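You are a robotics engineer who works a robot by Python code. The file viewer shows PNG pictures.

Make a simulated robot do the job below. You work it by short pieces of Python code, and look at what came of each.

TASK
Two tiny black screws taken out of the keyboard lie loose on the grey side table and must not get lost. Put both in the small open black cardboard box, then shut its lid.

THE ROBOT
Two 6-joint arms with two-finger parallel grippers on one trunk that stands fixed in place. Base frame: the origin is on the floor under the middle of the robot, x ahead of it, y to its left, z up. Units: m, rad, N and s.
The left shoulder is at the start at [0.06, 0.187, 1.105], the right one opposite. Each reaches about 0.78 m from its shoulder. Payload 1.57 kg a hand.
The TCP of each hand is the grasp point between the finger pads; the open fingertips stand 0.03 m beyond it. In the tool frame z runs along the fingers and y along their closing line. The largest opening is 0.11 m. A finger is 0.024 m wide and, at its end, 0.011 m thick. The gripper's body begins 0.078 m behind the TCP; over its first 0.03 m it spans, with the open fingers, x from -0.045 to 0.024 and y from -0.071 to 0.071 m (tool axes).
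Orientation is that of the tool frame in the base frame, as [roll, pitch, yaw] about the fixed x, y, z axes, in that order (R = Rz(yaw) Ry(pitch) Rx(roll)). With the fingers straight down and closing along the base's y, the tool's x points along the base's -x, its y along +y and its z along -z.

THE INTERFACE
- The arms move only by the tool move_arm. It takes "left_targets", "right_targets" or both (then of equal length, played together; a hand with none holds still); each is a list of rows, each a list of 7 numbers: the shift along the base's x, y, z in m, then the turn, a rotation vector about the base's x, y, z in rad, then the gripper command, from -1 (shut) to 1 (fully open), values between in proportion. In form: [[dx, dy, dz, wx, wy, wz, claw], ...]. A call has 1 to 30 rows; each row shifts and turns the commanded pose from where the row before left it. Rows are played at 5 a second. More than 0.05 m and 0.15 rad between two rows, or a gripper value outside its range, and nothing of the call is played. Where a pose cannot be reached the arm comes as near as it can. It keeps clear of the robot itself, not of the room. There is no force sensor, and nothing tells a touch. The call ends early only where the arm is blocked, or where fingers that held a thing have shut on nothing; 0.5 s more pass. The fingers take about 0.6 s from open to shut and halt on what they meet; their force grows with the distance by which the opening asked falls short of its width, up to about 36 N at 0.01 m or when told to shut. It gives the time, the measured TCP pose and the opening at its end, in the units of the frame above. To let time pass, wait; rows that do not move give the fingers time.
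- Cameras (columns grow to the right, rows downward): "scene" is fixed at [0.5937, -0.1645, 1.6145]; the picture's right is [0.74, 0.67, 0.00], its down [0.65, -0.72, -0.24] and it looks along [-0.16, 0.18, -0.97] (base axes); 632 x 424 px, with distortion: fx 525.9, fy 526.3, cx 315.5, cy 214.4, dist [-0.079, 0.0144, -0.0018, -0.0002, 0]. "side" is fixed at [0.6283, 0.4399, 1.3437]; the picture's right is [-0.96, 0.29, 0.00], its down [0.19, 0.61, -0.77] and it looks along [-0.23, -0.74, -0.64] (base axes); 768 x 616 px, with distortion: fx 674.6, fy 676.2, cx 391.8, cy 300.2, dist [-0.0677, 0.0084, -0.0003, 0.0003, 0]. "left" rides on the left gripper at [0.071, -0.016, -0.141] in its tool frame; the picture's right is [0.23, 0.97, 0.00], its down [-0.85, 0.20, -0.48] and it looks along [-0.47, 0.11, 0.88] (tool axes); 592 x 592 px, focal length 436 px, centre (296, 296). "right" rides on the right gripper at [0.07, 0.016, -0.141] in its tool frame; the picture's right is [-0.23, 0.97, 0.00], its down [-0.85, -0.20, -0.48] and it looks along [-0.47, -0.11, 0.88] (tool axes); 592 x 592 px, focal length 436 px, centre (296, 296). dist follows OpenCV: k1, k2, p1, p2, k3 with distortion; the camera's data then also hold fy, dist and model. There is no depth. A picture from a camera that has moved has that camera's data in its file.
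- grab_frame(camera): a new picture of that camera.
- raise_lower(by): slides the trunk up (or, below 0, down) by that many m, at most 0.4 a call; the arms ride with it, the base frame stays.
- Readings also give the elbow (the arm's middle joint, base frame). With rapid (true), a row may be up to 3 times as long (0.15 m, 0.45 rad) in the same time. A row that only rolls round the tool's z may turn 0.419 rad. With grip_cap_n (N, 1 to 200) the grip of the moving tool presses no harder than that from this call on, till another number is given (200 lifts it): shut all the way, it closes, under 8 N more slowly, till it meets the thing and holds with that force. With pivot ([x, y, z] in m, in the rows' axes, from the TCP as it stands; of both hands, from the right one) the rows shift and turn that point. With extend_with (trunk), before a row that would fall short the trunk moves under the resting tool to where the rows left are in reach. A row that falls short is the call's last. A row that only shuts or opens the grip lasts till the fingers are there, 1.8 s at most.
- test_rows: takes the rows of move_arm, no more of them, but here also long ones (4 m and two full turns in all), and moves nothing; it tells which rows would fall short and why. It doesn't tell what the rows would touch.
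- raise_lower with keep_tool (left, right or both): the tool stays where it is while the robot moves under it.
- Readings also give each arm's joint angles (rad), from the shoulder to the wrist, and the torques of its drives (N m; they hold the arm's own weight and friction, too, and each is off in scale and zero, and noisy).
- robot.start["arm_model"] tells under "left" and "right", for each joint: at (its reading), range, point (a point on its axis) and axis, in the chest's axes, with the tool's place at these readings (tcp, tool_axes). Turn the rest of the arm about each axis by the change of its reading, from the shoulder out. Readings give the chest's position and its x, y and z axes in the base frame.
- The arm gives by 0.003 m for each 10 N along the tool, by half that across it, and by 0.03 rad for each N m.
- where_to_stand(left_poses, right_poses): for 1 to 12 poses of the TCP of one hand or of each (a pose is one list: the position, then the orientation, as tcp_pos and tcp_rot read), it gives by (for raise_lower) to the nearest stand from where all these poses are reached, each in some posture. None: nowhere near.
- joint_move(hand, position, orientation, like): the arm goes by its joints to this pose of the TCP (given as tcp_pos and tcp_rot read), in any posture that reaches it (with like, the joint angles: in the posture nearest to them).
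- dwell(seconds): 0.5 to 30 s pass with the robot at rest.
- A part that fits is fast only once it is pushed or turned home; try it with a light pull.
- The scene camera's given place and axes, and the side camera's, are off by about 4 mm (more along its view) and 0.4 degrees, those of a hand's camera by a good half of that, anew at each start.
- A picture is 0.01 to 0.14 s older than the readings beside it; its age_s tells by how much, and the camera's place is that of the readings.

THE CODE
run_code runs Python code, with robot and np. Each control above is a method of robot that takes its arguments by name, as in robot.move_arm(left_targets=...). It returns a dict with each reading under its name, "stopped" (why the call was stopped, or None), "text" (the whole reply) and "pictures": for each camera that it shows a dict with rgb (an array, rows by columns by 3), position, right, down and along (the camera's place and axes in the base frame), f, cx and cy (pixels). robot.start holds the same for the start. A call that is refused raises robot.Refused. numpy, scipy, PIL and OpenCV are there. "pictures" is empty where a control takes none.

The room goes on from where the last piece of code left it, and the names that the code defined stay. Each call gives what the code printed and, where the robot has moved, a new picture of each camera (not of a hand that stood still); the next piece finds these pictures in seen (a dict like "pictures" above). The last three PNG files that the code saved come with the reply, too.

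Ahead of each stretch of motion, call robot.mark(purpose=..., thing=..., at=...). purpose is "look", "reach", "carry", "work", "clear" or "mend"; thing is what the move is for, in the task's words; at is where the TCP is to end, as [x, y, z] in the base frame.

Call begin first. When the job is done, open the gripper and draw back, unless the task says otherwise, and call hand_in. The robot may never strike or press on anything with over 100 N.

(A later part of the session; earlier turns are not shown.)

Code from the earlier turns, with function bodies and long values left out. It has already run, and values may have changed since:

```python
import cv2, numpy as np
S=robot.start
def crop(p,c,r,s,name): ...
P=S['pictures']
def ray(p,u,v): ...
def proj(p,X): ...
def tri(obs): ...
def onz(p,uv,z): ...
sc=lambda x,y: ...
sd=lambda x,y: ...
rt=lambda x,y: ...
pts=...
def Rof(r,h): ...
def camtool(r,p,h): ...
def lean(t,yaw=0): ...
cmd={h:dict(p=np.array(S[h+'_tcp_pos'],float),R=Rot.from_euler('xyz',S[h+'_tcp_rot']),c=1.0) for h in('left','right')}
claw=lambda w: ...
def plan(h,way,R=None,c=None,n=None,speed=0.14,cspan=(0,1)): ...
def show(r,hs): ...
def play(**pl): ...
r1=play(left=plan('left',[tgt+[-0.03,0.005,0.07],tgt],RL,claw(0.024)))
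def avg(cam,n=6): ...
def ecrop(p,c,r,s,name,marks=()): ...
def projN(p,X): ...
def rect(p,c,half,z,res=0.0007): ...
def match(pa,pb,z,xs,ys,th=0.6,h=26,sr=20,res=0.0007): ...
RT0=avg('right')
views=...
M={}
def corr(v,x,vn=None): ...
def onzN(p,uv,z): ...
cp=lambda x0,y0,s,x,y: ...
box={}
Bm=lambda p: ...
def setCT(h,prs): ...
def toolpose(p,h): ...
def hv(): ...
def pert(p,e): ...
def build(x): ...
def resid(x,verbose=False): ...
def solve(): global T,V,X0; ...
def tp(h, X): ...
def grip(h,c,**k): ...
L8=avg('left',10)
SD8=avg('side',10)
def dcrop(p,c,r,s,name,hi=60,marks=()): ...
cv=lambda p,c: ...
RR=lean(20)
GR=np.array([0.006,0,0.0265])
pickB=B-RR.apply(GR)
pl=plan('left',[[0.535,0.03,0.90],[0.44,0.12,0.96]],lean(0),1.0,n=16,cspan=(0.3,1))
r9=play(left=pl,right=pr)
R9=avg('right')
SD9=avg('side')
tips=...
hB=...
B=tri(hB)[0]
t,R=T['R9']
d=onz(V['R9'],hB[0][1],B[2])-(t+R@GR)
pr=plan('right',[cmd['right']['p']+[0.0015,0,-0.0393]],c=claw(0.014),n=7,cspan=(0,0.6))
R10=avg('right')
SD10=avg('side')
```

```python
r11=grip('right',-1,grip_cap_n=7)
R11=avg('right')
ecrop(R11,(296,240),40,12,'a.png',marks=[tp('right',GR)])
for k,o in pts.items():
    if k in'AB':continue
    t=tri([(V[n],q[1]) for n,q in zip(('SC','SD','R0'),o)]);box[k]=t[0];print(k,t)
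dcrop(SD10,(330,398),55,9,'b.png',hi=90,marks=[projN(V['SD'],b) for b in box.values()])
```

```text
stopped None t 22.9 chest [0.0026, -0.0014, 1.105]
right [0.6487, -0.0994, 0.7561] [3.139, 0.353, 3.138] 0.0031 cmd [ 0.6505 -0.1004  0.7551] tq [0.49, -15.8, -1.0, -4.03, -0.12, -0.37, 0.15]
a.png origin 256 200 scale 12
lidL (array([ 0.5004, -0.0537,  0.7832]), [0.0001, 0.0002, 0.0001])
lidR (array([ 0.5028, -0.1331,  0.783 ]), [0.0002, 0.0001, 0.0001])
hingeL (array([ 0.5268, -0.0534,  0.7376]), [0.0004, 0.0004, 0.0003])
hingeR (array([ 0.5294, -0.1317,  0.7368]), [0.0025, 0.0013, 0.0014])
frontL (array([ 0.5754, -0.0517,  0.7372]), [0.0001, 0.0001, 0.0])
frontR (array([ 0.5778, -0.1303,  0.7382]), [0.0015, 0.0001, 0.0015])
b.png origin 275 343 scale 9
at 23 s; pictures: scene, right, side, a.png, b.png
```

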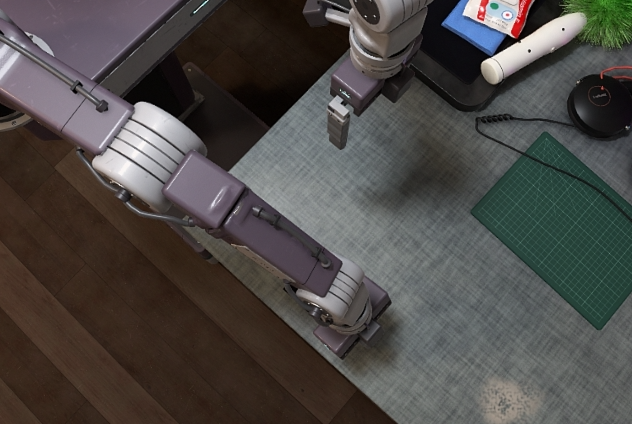

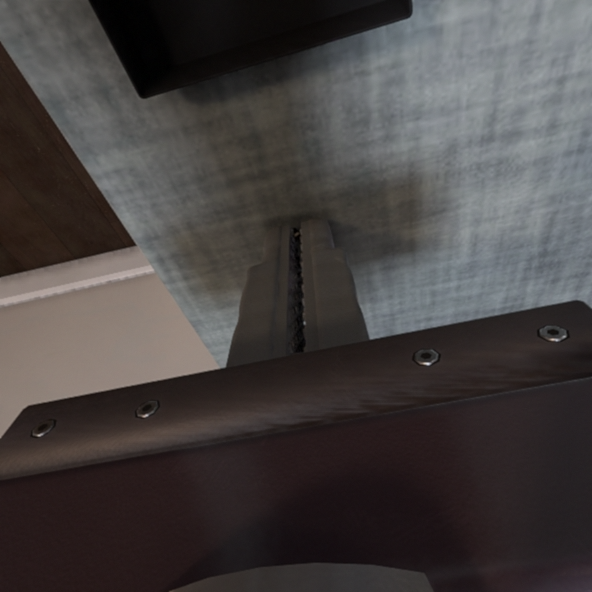

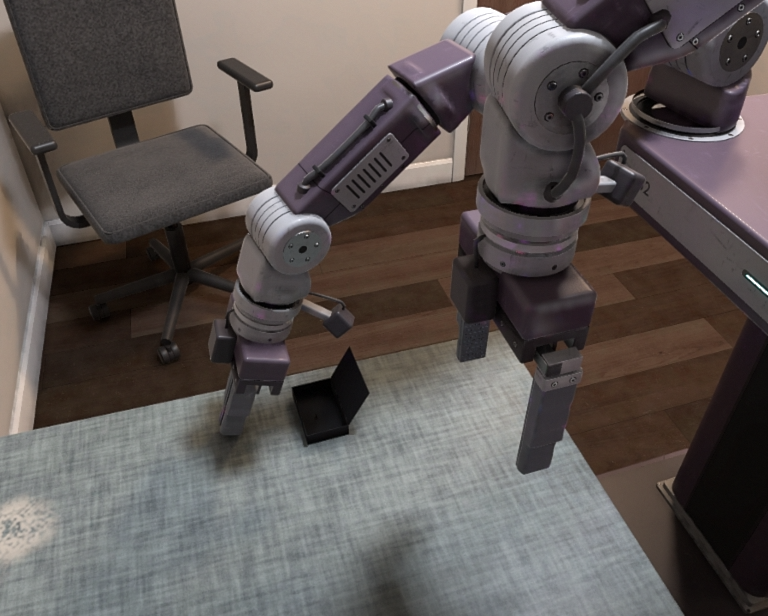

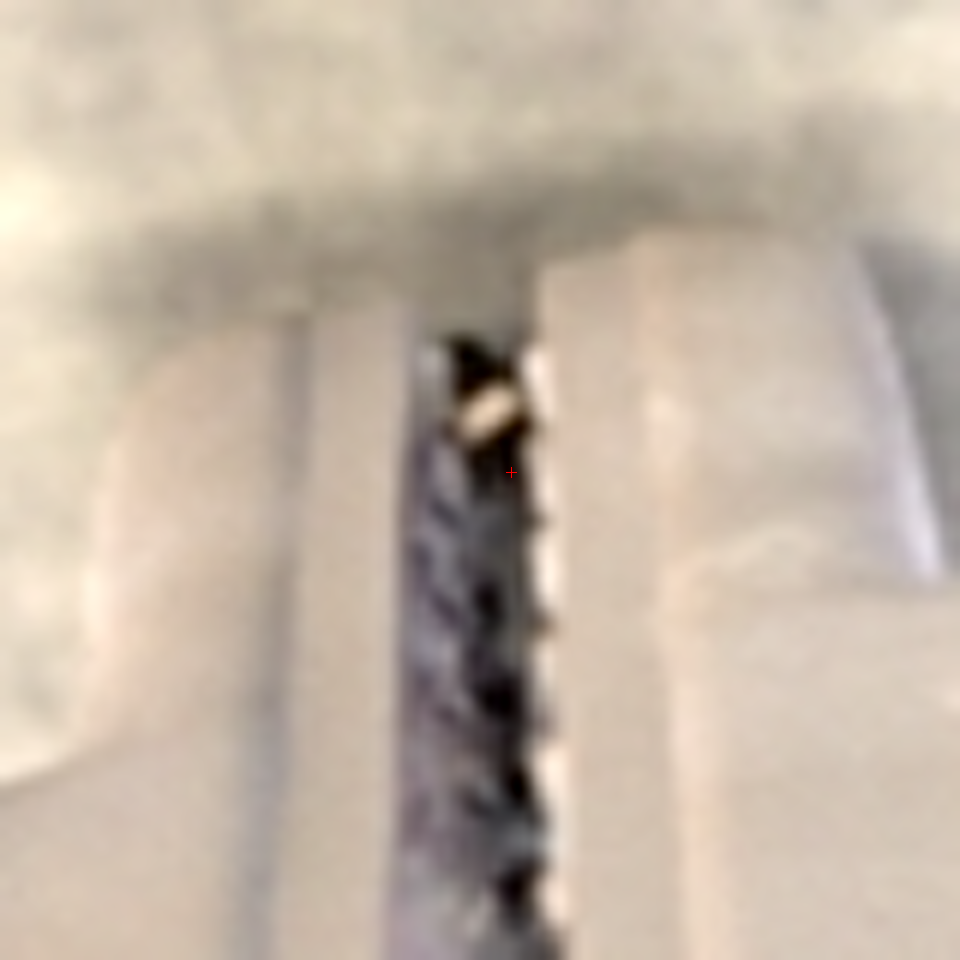

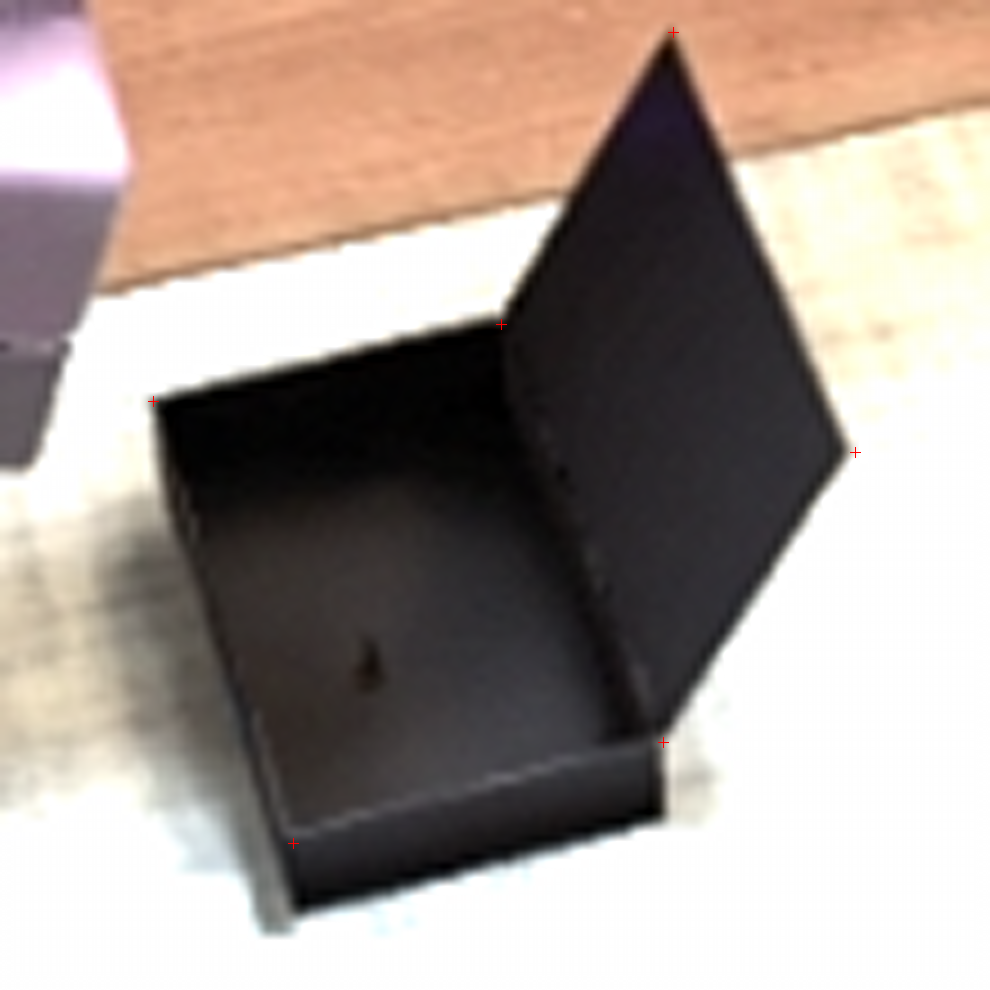

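```python
dropB=np.array([0.5475,-0.108,0.7575])
robot.mark(purpose='carry',thing='second black screw',at=[0.545,-0.1075,0.758])
p=cmd['right']['p']
pr=plan('right',[p+[0,0,0.055],dropB+[0.003,0,0.062],dropB+[0,0,0.022]],n=11)
print(p+np.cumsum(np.array(pr[0])[:,:3],0)+RR.apply([.012,0,.03]))
print(robot.test_rows(right_targets=pr[0])['text'])
r12=play(right=pr)
R12=avg('right');SD12=avg('side')
dcrop(R12,(315,205),100,5,'a.png',hi=80);ecrop(R12,(296,240),40,12,'b.png');dcrop(SD12,(320,400),55,9,'c.png',hi=110)
```

```text
[[ 0.6493 -0.1004  0.726 ]
 [ 0.6477 -0.1005  0.7348]
 [ 0.6418 -0.101   0.7468]
 [ 0.6301 -0.1019  0.7583]
 [ 0.6137 -0.1031  0.7668]
 [ 0.5953 -0.1045  0.7712]
 [ 0.5769 -0.1059  0.7712]
 [ 0.561  -0.107   0.7668]
 [ 0.5507 -0.1077  0.7585]
 [ 0.547  -0.108   0.7504]
 [ 0.5465 -0.108   0.7472]]
every row is in reach
stopped None t 25.5 chest [0.0024, -0.0013, 1.105]
right [0.5476, -0.1072, 0.7813] [3.139, 0.351, 3.138] 0.0038 cmd [ 0.5475 -0.108   0.7795] tq [1.09, -13.7, -0.9, -2.92, -0.18, -0.37, 0.15]
a.png origin 215 105 scale 5
b.png origin 256 200 scale 12
c.png origin 265 345 scale 9
at 26 s; pictures: scene, right, side, a.png, b.png, c.png
```

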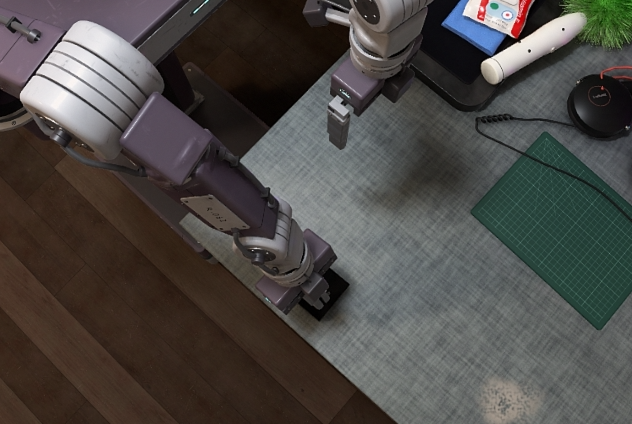

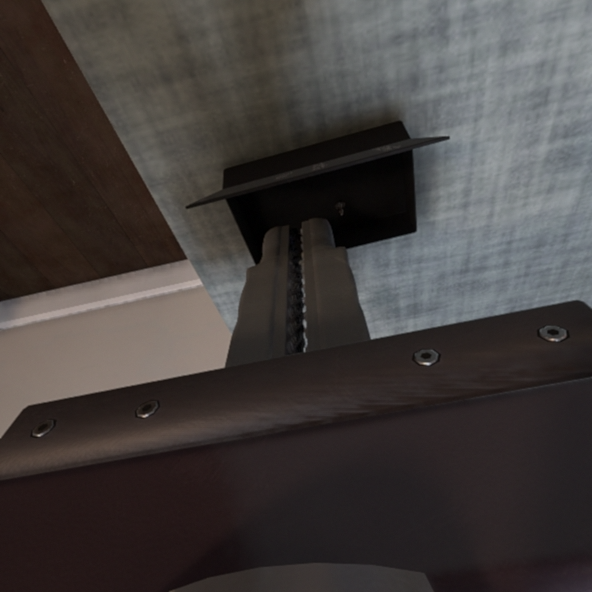

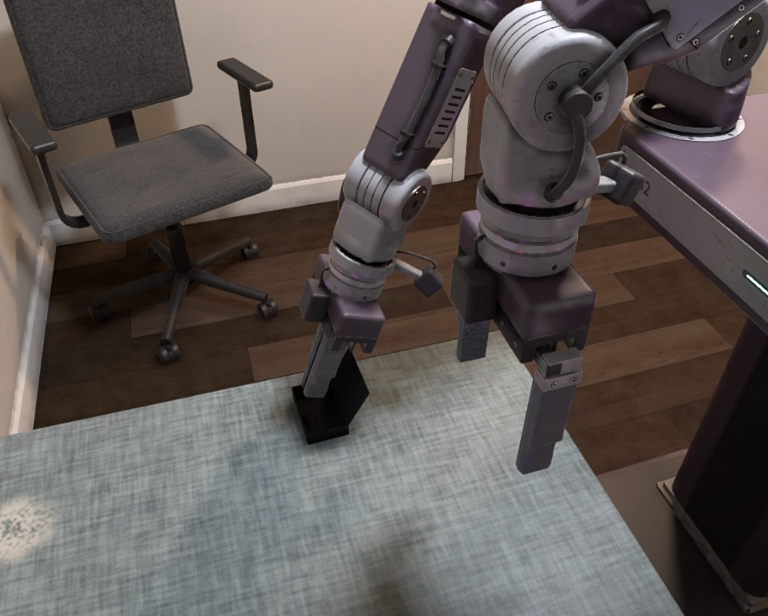

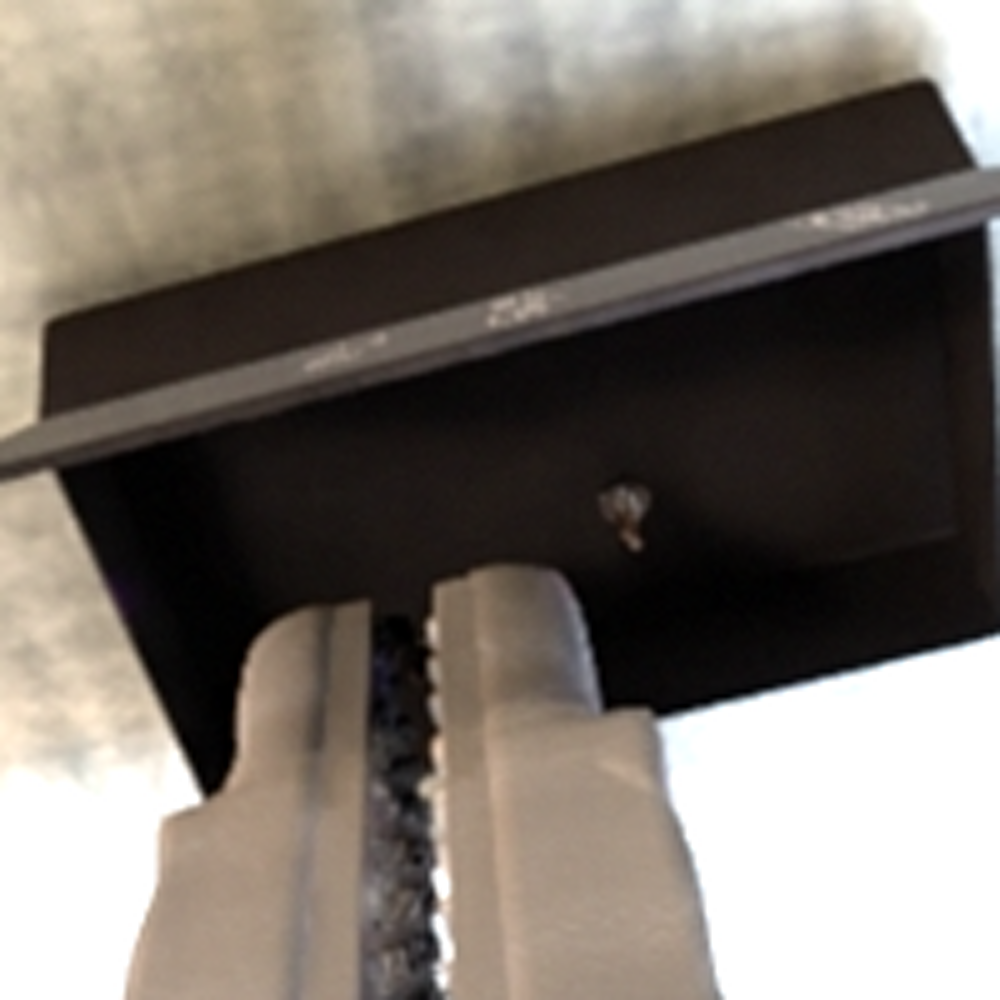

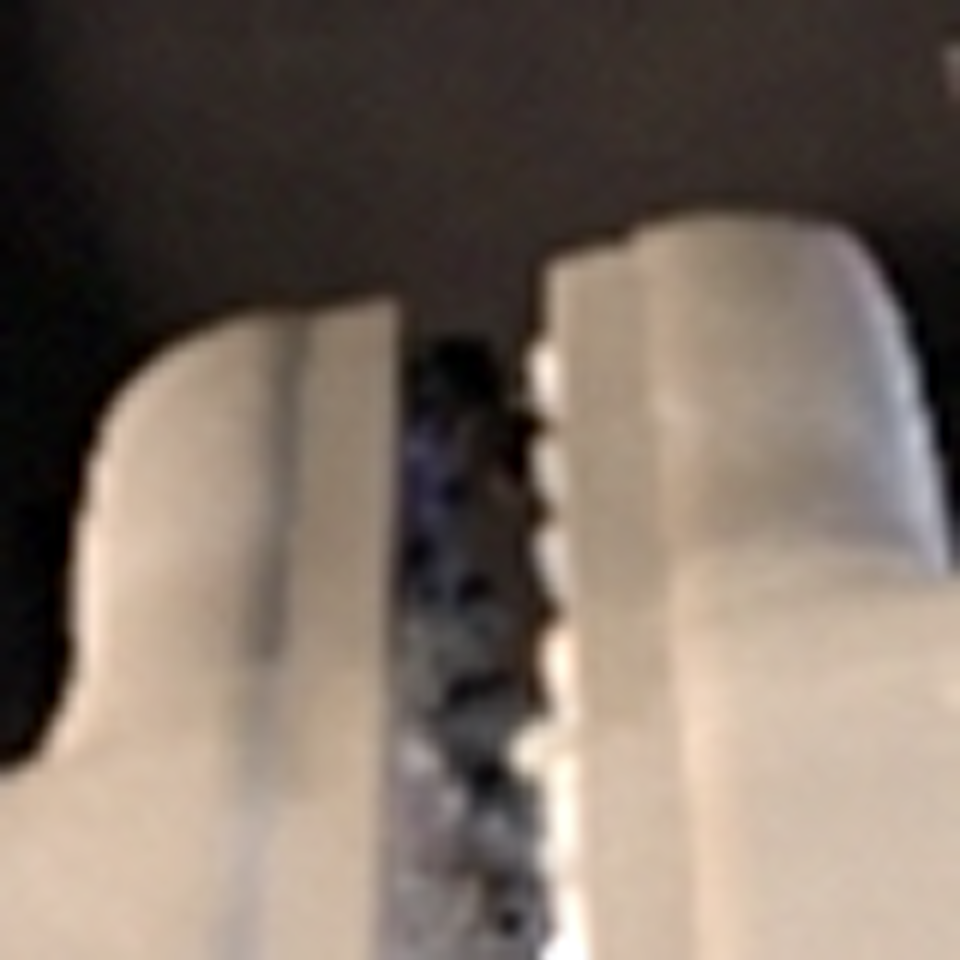

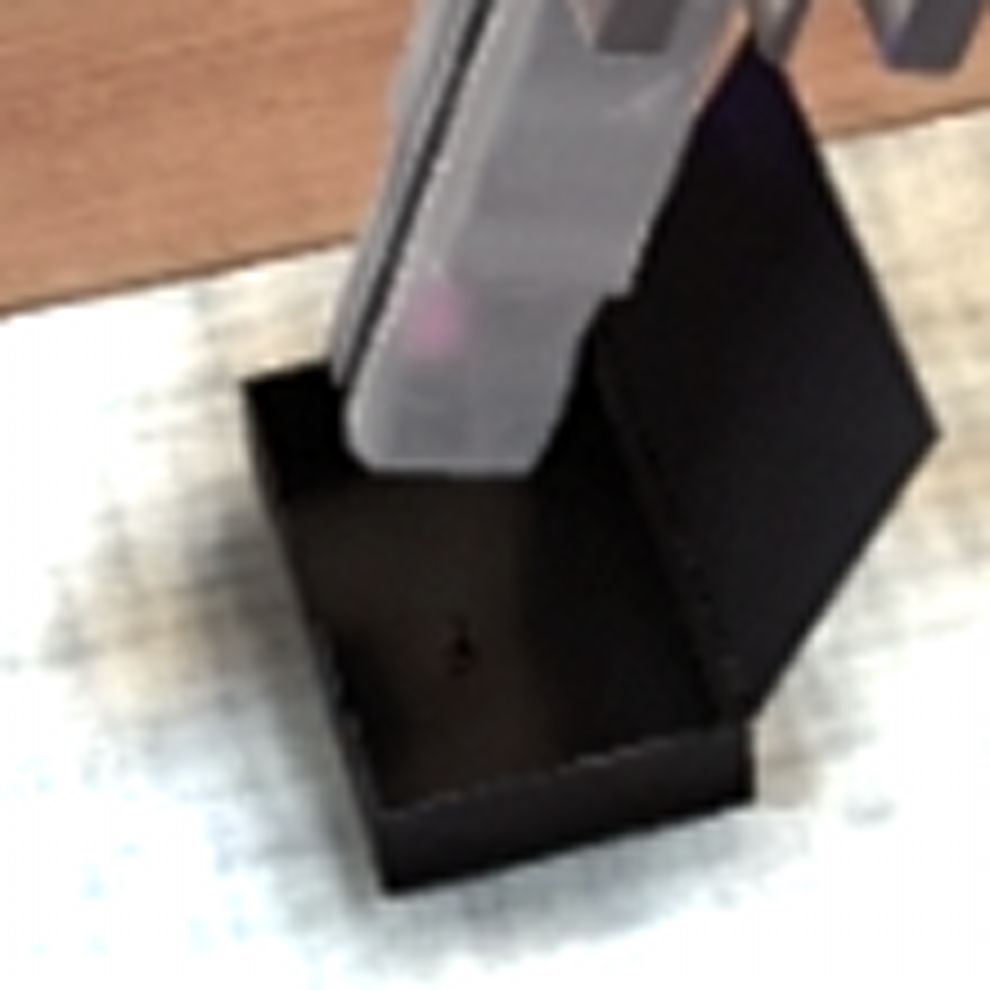

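```python
r13=play(right=plan('right',[cmd['right']['p']+[-0.002,0,-0.0223]],n=5))
assert r13['stopped'] is None and r13['right_gripper_width']>0.002
robot.mark(purpose='clear',thing='second black screw',at=[0.538,-0.105,0.805])
r14=grip('right',claw(0.0125))
R14=avg('right',10)
dcrop(R14,(315,235),60,8,'b.png',hi=50)
```

```text
stopped None t 26.8 chest [0.0018, 0.0002, 1.1049]
right [0.5437, -0.1057, 0.7606] [3.139, 0.351, 3.138] 0.0038 cmd [ 0.5455 -0.108   0.7572] tq [1.19, -13.01, -0.94, -2.0, -0.04, -0.12, 0.09]
stopped None t 27.8 chest [0.0021, 0.0001, 1.1048]
right [0.5445, -0.1065, 0.7593] [3.141, 0.351, 3.138] 0.0128 cmd [ 0.5455 -0.108   0.7572] tq [0.7, -14.49, -0.85, -2.54, -0.18, -0.32, 0.17]
b.png origin 255 175 scale 8
at 30 s; pictures: scene, right, side, b.png
```

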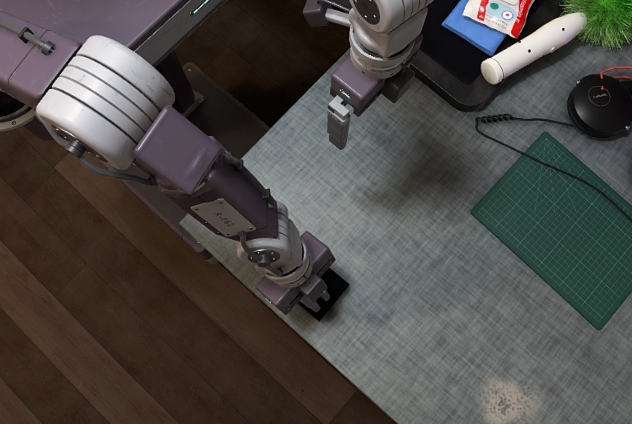

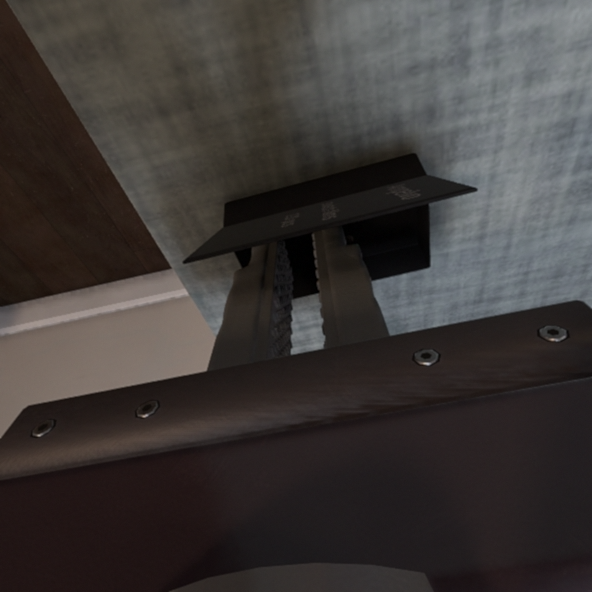

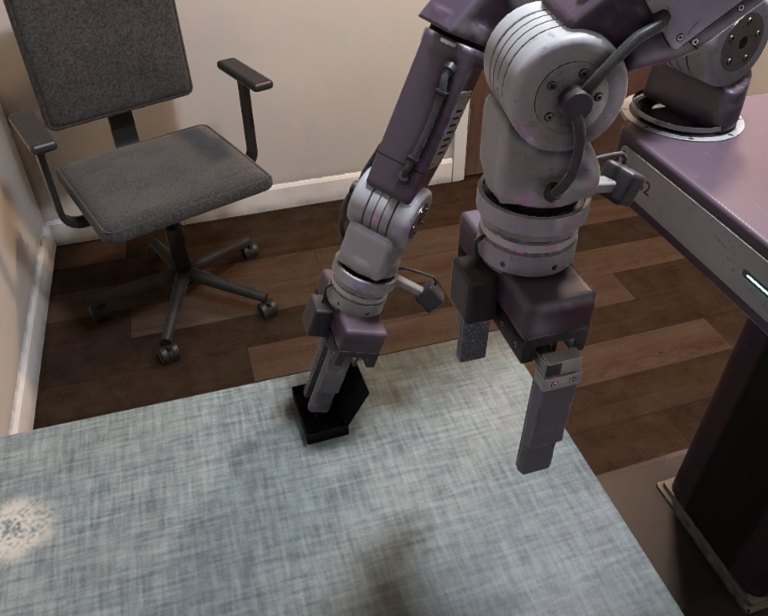

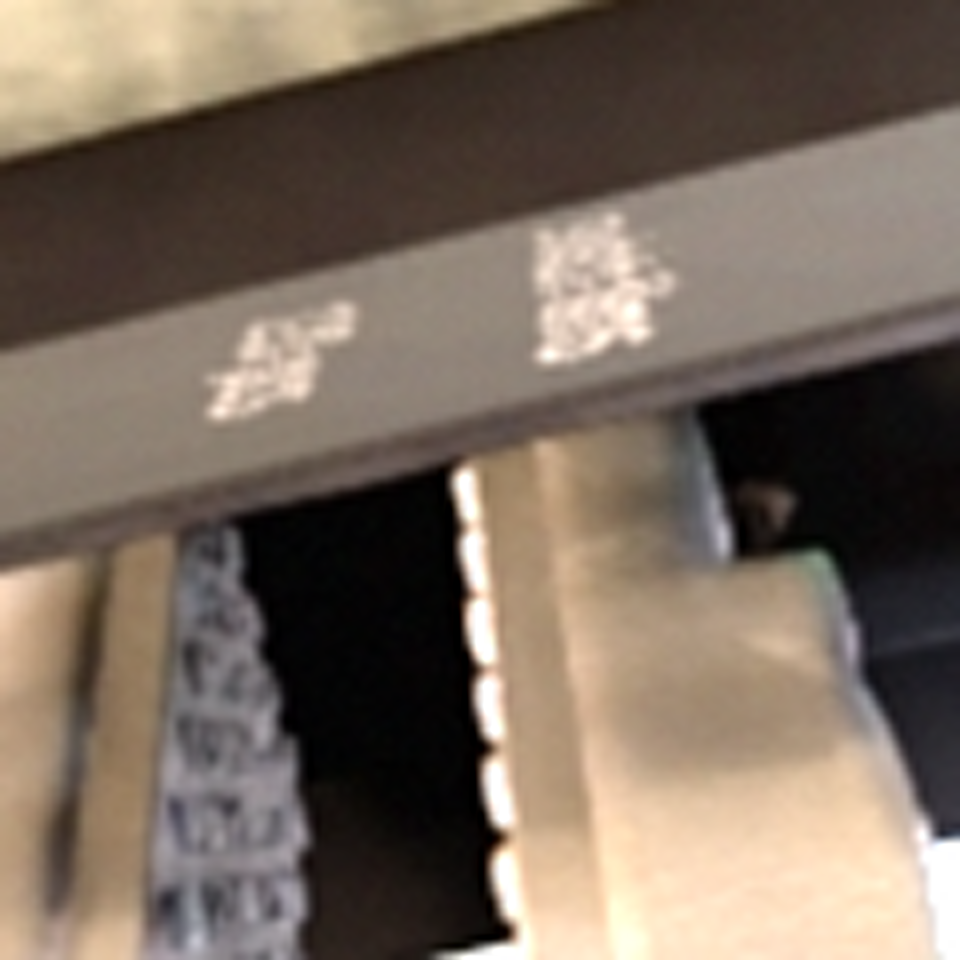

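```python
robot.mark(purpose='clear',thing='second black screw',at=[0.535,-0.102,0.825])
p=cmd['right']['p']
r15=play(right=plan('right',[p+[0,0,0.045],[0.536,-0.103,0.824]],n=6))
R15=avg('right',10);SD15=avg('side',10)
dcrop(R15,(315,160),100,5,'a.png',hi=60);dcrop(SD15,(325,410),45,10,'b.png')
```

```text
stopped None t 32.0 chest [0.002, 0.0001, 1.1049]
right [0.5329, -0.1028, 0.8244] [3.141, 0.353, 3.139] 0.0128 cmd [ 0.536 -0.103  0.824] tq [0.66, -13.57, -0.95, -2.69, -0.16, -0.42, 0.17]
a.png origin 215 60 scale 5
b.png origin 280 365 scale 10
at 32 s; pictures: scene, right, side, a.png, b.png
```

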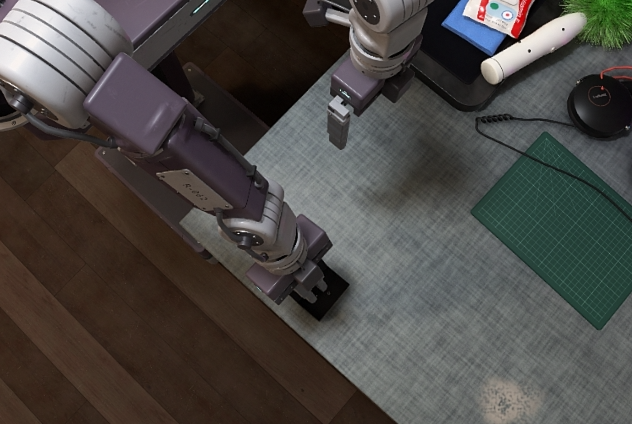

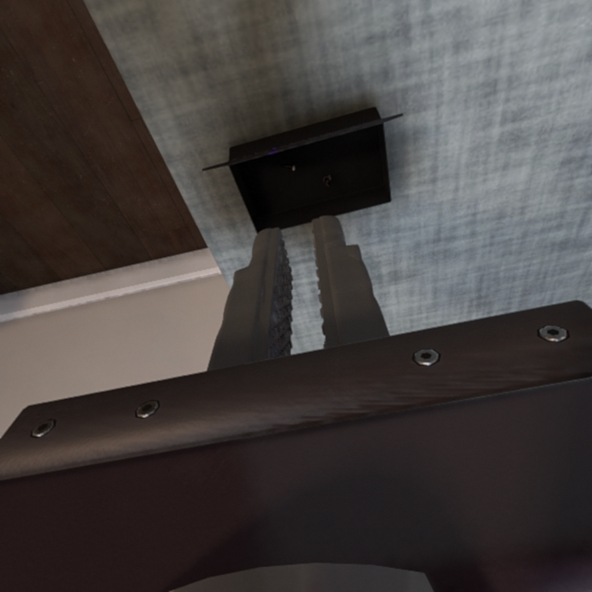

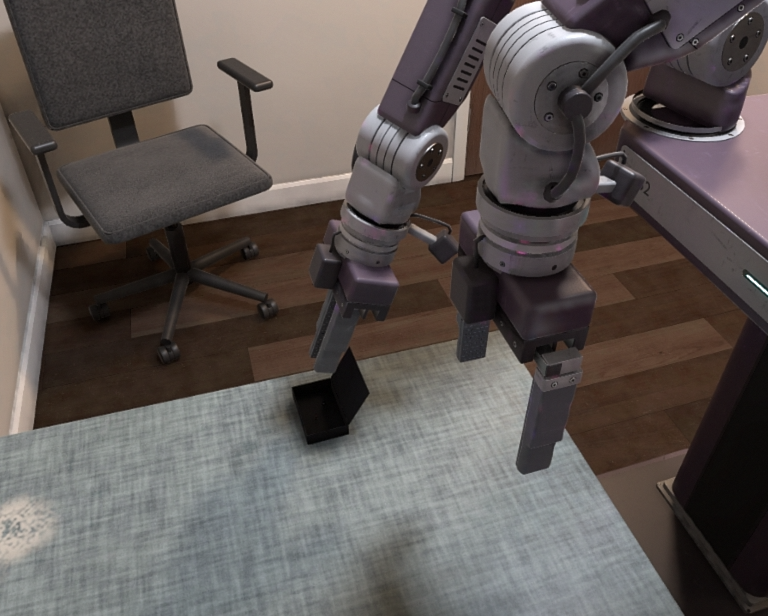

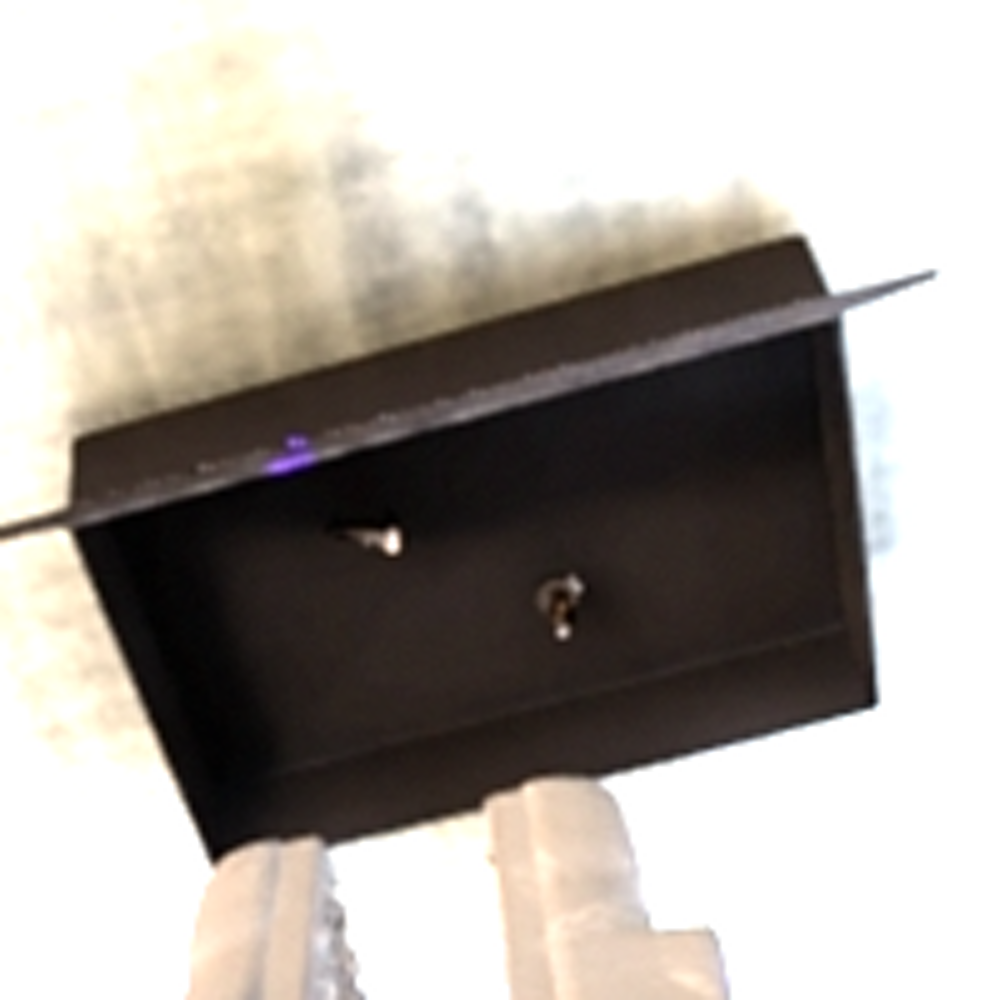

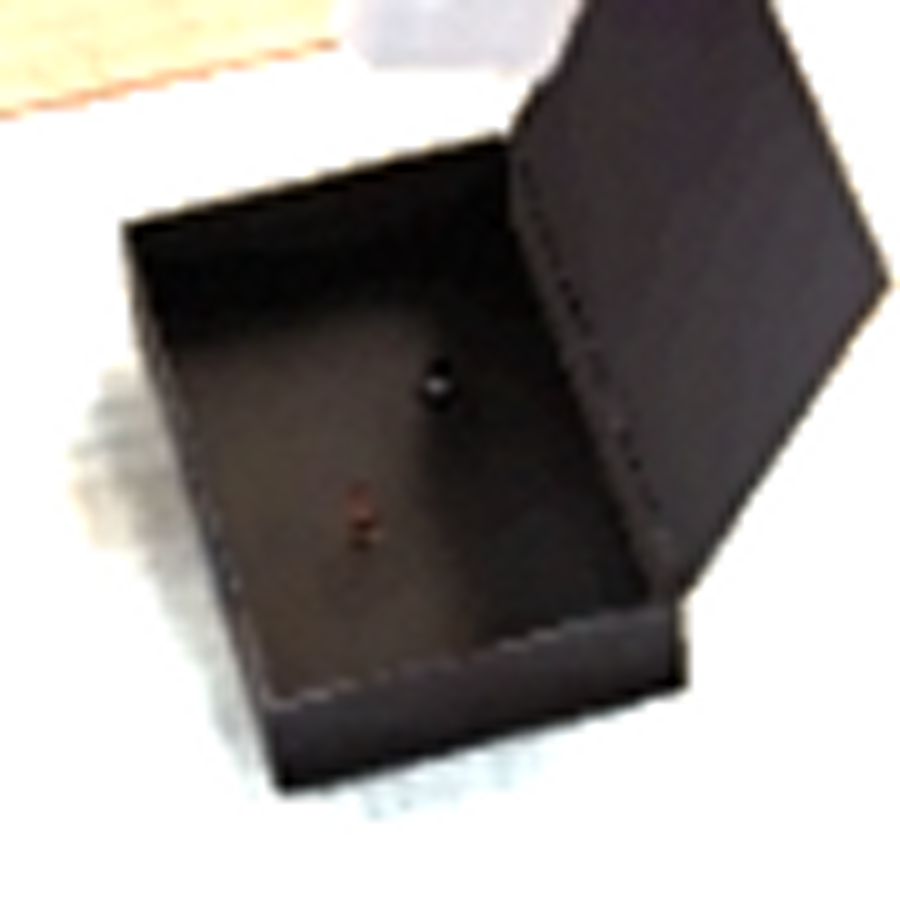

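```python
H=np.array([0.528,-0.093,0.7372]);offR=np.array([-0.002,0.0005,0.001])
Fv=RR.apply([-.012,0,.03]);Nv=RR.apply([.012,0,.03])
arc=lambda a,r=0.040:H+r*np.array([np.cos(np.radians(a)),0,np.sin(np.radians(a))])-Fv-offR
def through(h,X,c=None):
    st=cmd[h];X=np.vstack([st['p'],X]);c=st['c'] if c is None else c
    return [[*map(float,d),0,0,0,float(c)] for d in np.diff(X,axis=0)],dict(p=X[-1],R=st['R'],c=c)
p=cmd['right']['p'];st=arc(140,0.043)
pr=plan('right',[[0.49,-0.097,0.842],[0.455,-0.0935,0.838],st],n=9)
X=p+np.cumsum(np.array(pr[0])[:,:3],0)+offR
print(np.c_[(X+Fv)[:,[0,2]],(X+Nv)[:,[0,2]]])
print(robot.test_rows(right_targets=pr[0])['text'])
robot.mark(purpose='reach',thing='lid of the box',at=list(map(float,st+offR)))
r16=play(right=pr)
robot.mark(purpose='work',thing='lid of the box',at=[0.562,-0.093,0.771])
r17=play(right=through('right',[arc(a,r) for a,r in[(135,.042),(127,.041),(118,.04),(109,.04),(101,.04),(96,.04)]]))
SD17=avg('side',4)
dcrop(SD17,(330,390),60,8,'b.png',hi=110,marks=[projN(V['SD'],b) for b in box.values()])
```

```text
[[0.5522 0.8022 0.5296 0.794 ]
 [0.543  0.8054 0.5204 0.7972]
 [0.5294 0.8089 0.5068 0.8007]
 [0.5128 0.8107 0.4903 0.8025]
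 [0.4962 0.8061 0.4737 0.7979]
 [0.4891 0.7916 0.4666 0.7833]
 [0.4908 0.7776 0.4682 0.7693]
 [0.4937 0.7682 0.4712 0.76  ]
 [0.4951 0.7648 0.4725 0.7566]]
every row is in reach
stopped None t 34.3 chest [0.0019, 0.0001, 1.1048]
right [0.4728, -0.0915, 0.7898] [3.141, 0.351, 3.139] 0.0128 cmd [ 0.4755 -0.0935  0.7879] tq [0.77, -12.07, -0.84, -2.18, -0.2, 0.42, 0.17]
stopped None t 36.0 chest [0.0019, 0.0001, 1.1048]
right [0.502, -0.0927, 0.8031] [3.141, 0.355, 3.138] 0.0128 cmd [ 0.5043 -0.0935  0.8001] tq [0.92, -12.42, -0.9, -2.54, -0.1, -0.02, 0.11]
b.png origin 270 330 scale 8
at 36 s; pictures: scene, right, side, b.png
```

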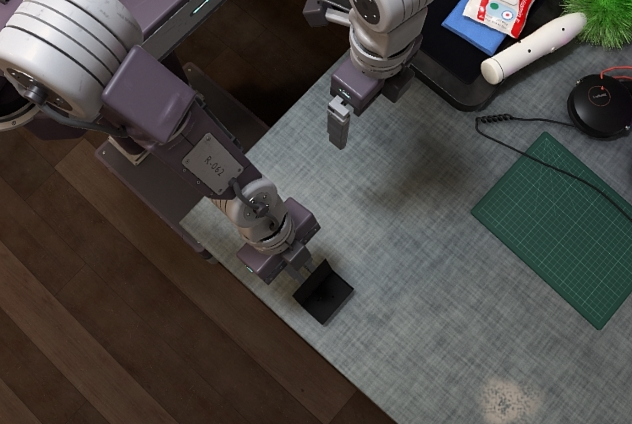

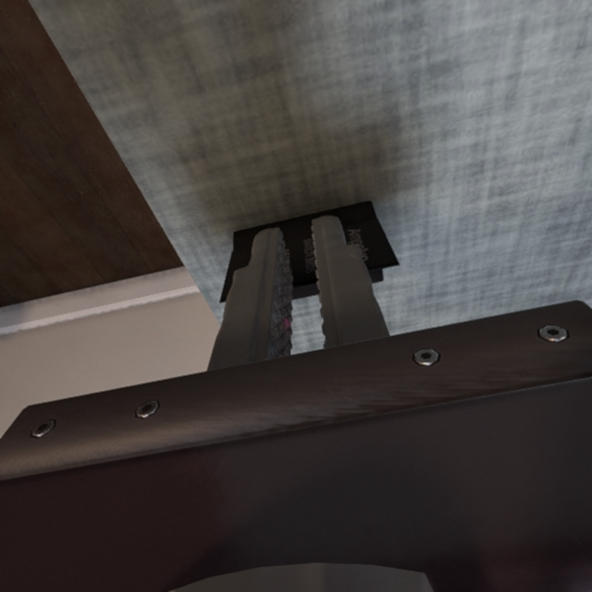

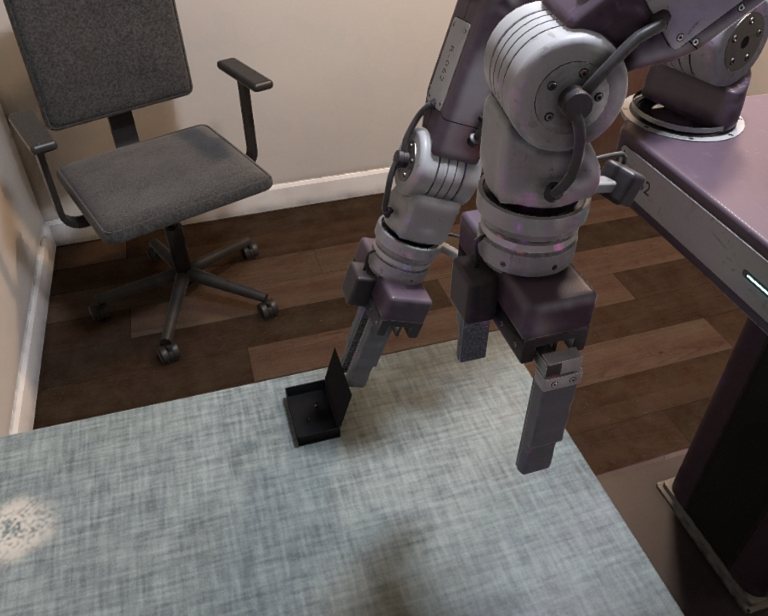

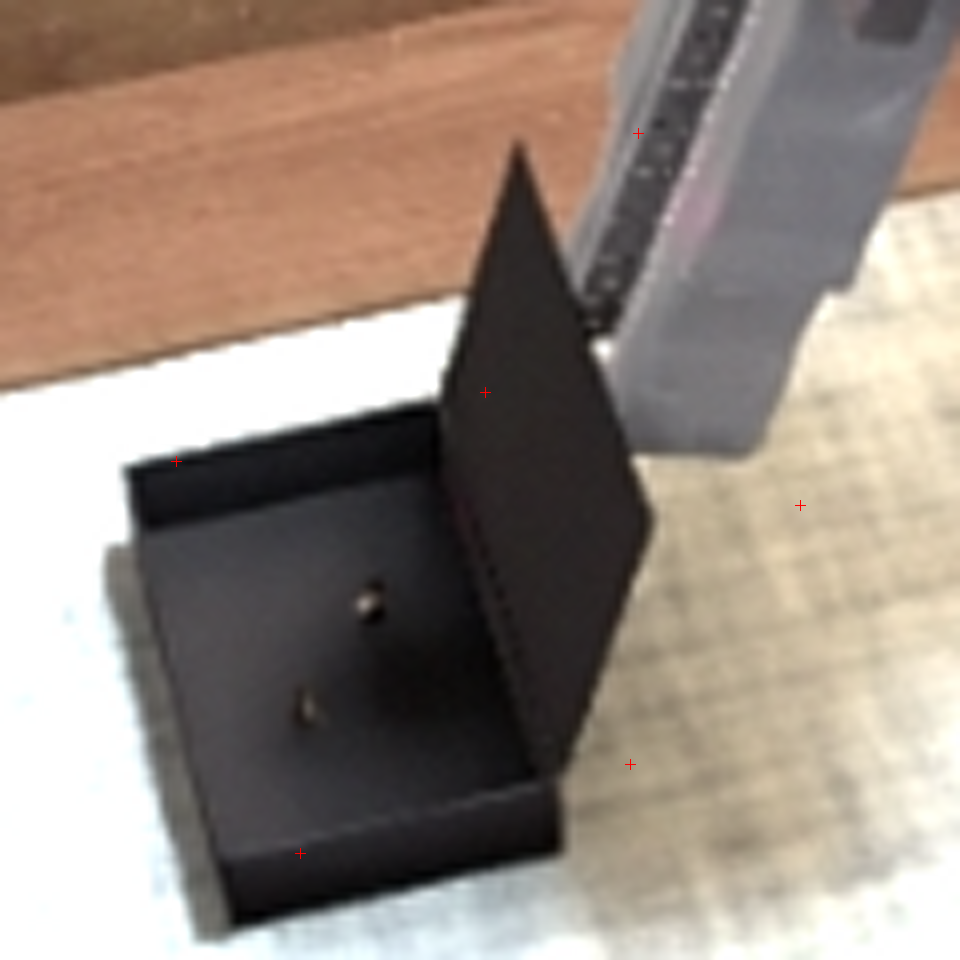

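```python
SC17=avg('scene',6);R17=avg('right',4)
dcrop(SC17,(322,288),45,11,'a.png',hi=130)
s=lambda x,y:cp(270,330,8,x,y)
for k,uv in dict(hingeL=s(560,780),hingeR=s(438,400),frontL=s(226,862),frontR=s(122,468)).items():print(k,onz(V['SD'],uv,0.7372),box[k])
print(onz(V['SD'],s(565,853),0.7208),onz(V['SD'],s(231,930),0.7208))
dcrop(R17,(310,250),100,5,'c.png',hi=90)
```

```text
a.png origin 277 243 scale 11
hingeL [ 0.5371 -0.0539  0.7372] [ 0.5268 -0.0534  0.7376]
hingeR [ 0.5369 -0.132   0.7372] [ 0.5294 -0.1317  0.7368]
frontL [ 0.5859 -0.0534  0.7372] [ 0.5754 -0.0517  0.7372]
frontR [ 0.586  -0.1323  0.7372] [ 0.5778 -0.1303  0.7382]
[ 0.5372 -0.054   0.7208] [ 0.5864 -0.0545  0.7208]
c.png origin 210 150 scale 5
at 36 s; pictures: a.png, c.png
```

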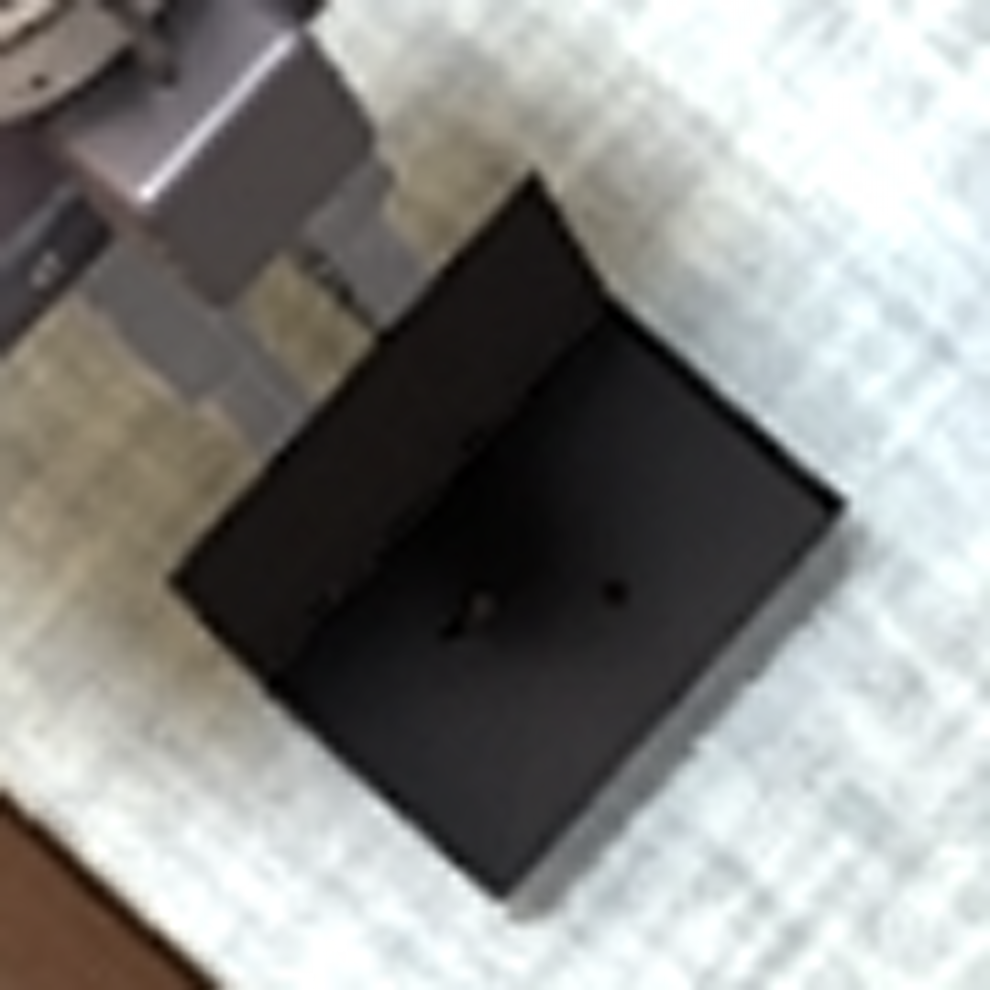

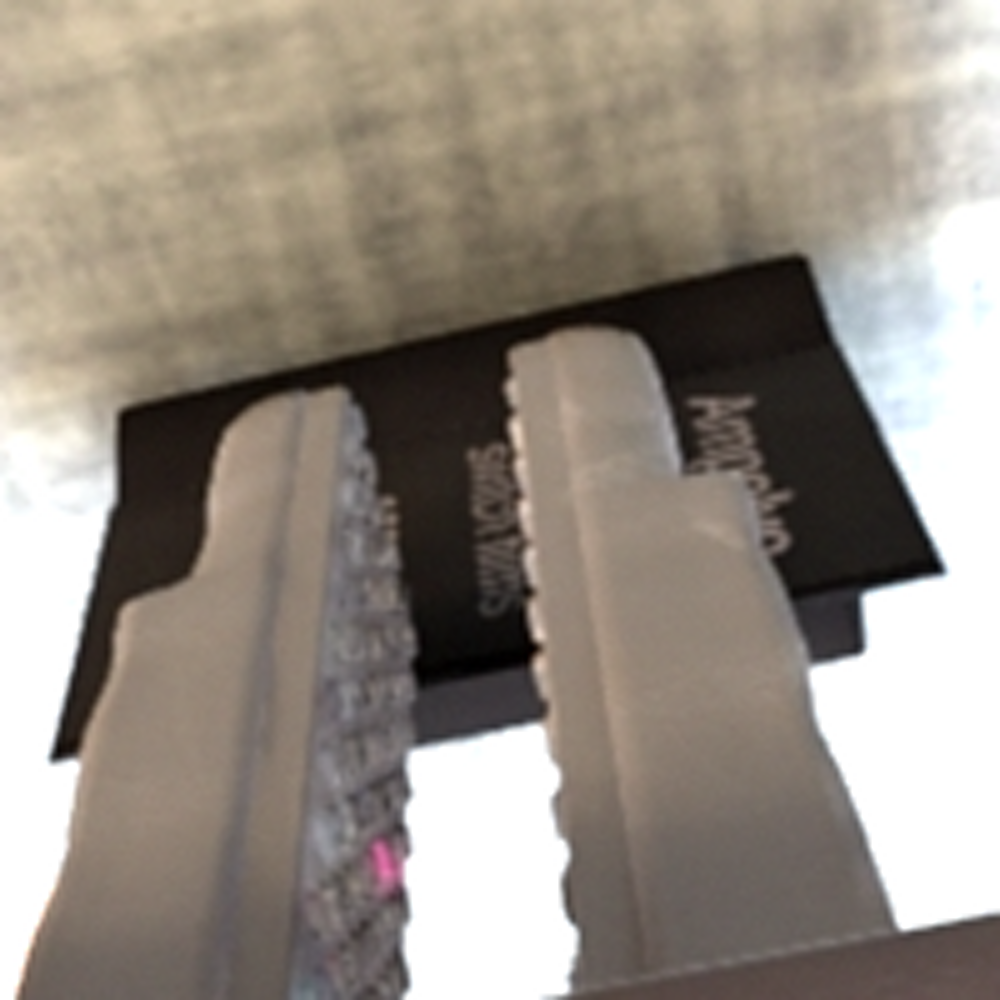

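```python
c=lambda x,y:cp(277,243,11,x,y);q=lambda x,y:cp(210,150,5,x,y);VR=cv(R17,'right')
lL=tri([(V['SD'],s(655,520)),(V['SC'],c(535,170)),(VR,q(946,572))]);lR=tri([(V['SD'],s(518,135)),(V['SC'],c(165,580)),(VR,q(49,760))])
print(lL,lR)
top=(lL[0]+lR[0])/2;H=np.array([0.537,-0.093,0.7372]);d=top-H
print(np.degrees(np.arctan2(d[2],d[0])),np.linalg.norm(d))
t,R=toolpose(R17,'right');print('F',t+R@[-.012,0,.03],cmd['right']['p']+offR+Fv)
```

```text
(array([ 0.5213, -0.0531,  0.7876]), [0.0001, 0.0002, 0.0003]) (array([ 0.521 , -0.1325,  0.7877]), [0.0005, 0.0, 0.0006])
107.44128194636762 0.05288161306163042
F [ 0.5234 -0.0919  0.7791] [ 0.5238 -0.093   0.777 ]
at 36 s; pictures: none, as the robot has not moved
```

```python
offR=np.array([-0.0022,0.0008,0.002])
def pose_at(th,lam,r,d):
    Rr=lean(lam);C=H+r*np.array([np.cos(np.radians(th)),0,np.sin(np.radians(th))])
    return C-Rr.apply([-.012,0,.03-d])-offR,Rr
def throughR(h,PS,c=None):
    st=cmd[h];p,R=st['p'],st['R'];rows=[];c=st['c'] if c is None else c
    for p2,R2 in PS:
        rows.append([*map(float,p2-p),*map(float,(R2*R.inv()).as_rotvec()),float(c)]);p,R=p2,R2
    return rows,dict(p=p,R=R,c=c)
PS=[pose_at(*a) for a in[(106.5,16,.0528,.0102),(103.5,11,.0528,.0112),(99.5,6,.0528,.012),(94.5,2,.0528,.0127),(89,0,.0397,0),(82,0,.0392,0),(75,0,.0388,0),(70,0,.0386,0)]]
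pr=throughR('right',PS);print(np.array(pr[0]));print(robot.test_rows(right_targets=pr[0])['text'])
robot.mark(purpose='work',thing='lid of the box',at=[0.564,-0.093,0.769])
r18=play(right=pr)
SD18=avg('side',4)
def boxmarks(th): return [projN(V['SD'],H+[dx,dy,dz]) for dy in(-.0395,.0395) for dx,dz in[(0,0),(.049,0),(.0528*np.cos(np.radians(th)),.0528*np.sin(np.radians(th)))]]
dcrop(SD18,(315,395),60,8,'b.png',hi=110,marks=boxmarks(70))
```

```text
[[ 0.0029 -0.0003  0.0015 -0.      0.0698  0.     -0.7727]
 [ 0.0043  0.      0.0012  0.      0.0873 -0.     -0.7727]
 [ 0.0052  0.      0.0012  0.      0.0873  0.     -0.7727]
 [ 0.0058  0.      0.0008  0.      0.0698 -0.     -0.7727]
 [ 0.0054  0.      0.0002 -0.      0.0349 -0.     -0.7727]
 [ 0.0048  0.     -0.0009  0.      0.      0.     -0.7727]
 [ 0.0046  0.     -0.0013  0.      0.      0.     -0.7727]
 [ 0.0032  0.     -0.0012  0.      0.      0.     -0.7727]]
right hand would fall short: row 1 (row 1: the arm can't take that pose from this posture; short by 0.003 m and 0.07 rad; another posture of the arm reaches the last pose; with extend_with the robot looks for a place from which the rows are in reach)
stopped None t 36.7 chest [0.002, 0.0001, 1.1048]
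right [0.5026, -0.0924, 0.8037] [3.139, 0.342, 3.138] 0.0128 cmd [ 0.5404 -0.0938  0.8015] tq [0.75, -12.54, -0.87, -2.6, -0.14, -0.13, 0.11]
b.png origin 255 335 scale 8
at 37 s; pictures: scene, side, b.png
```

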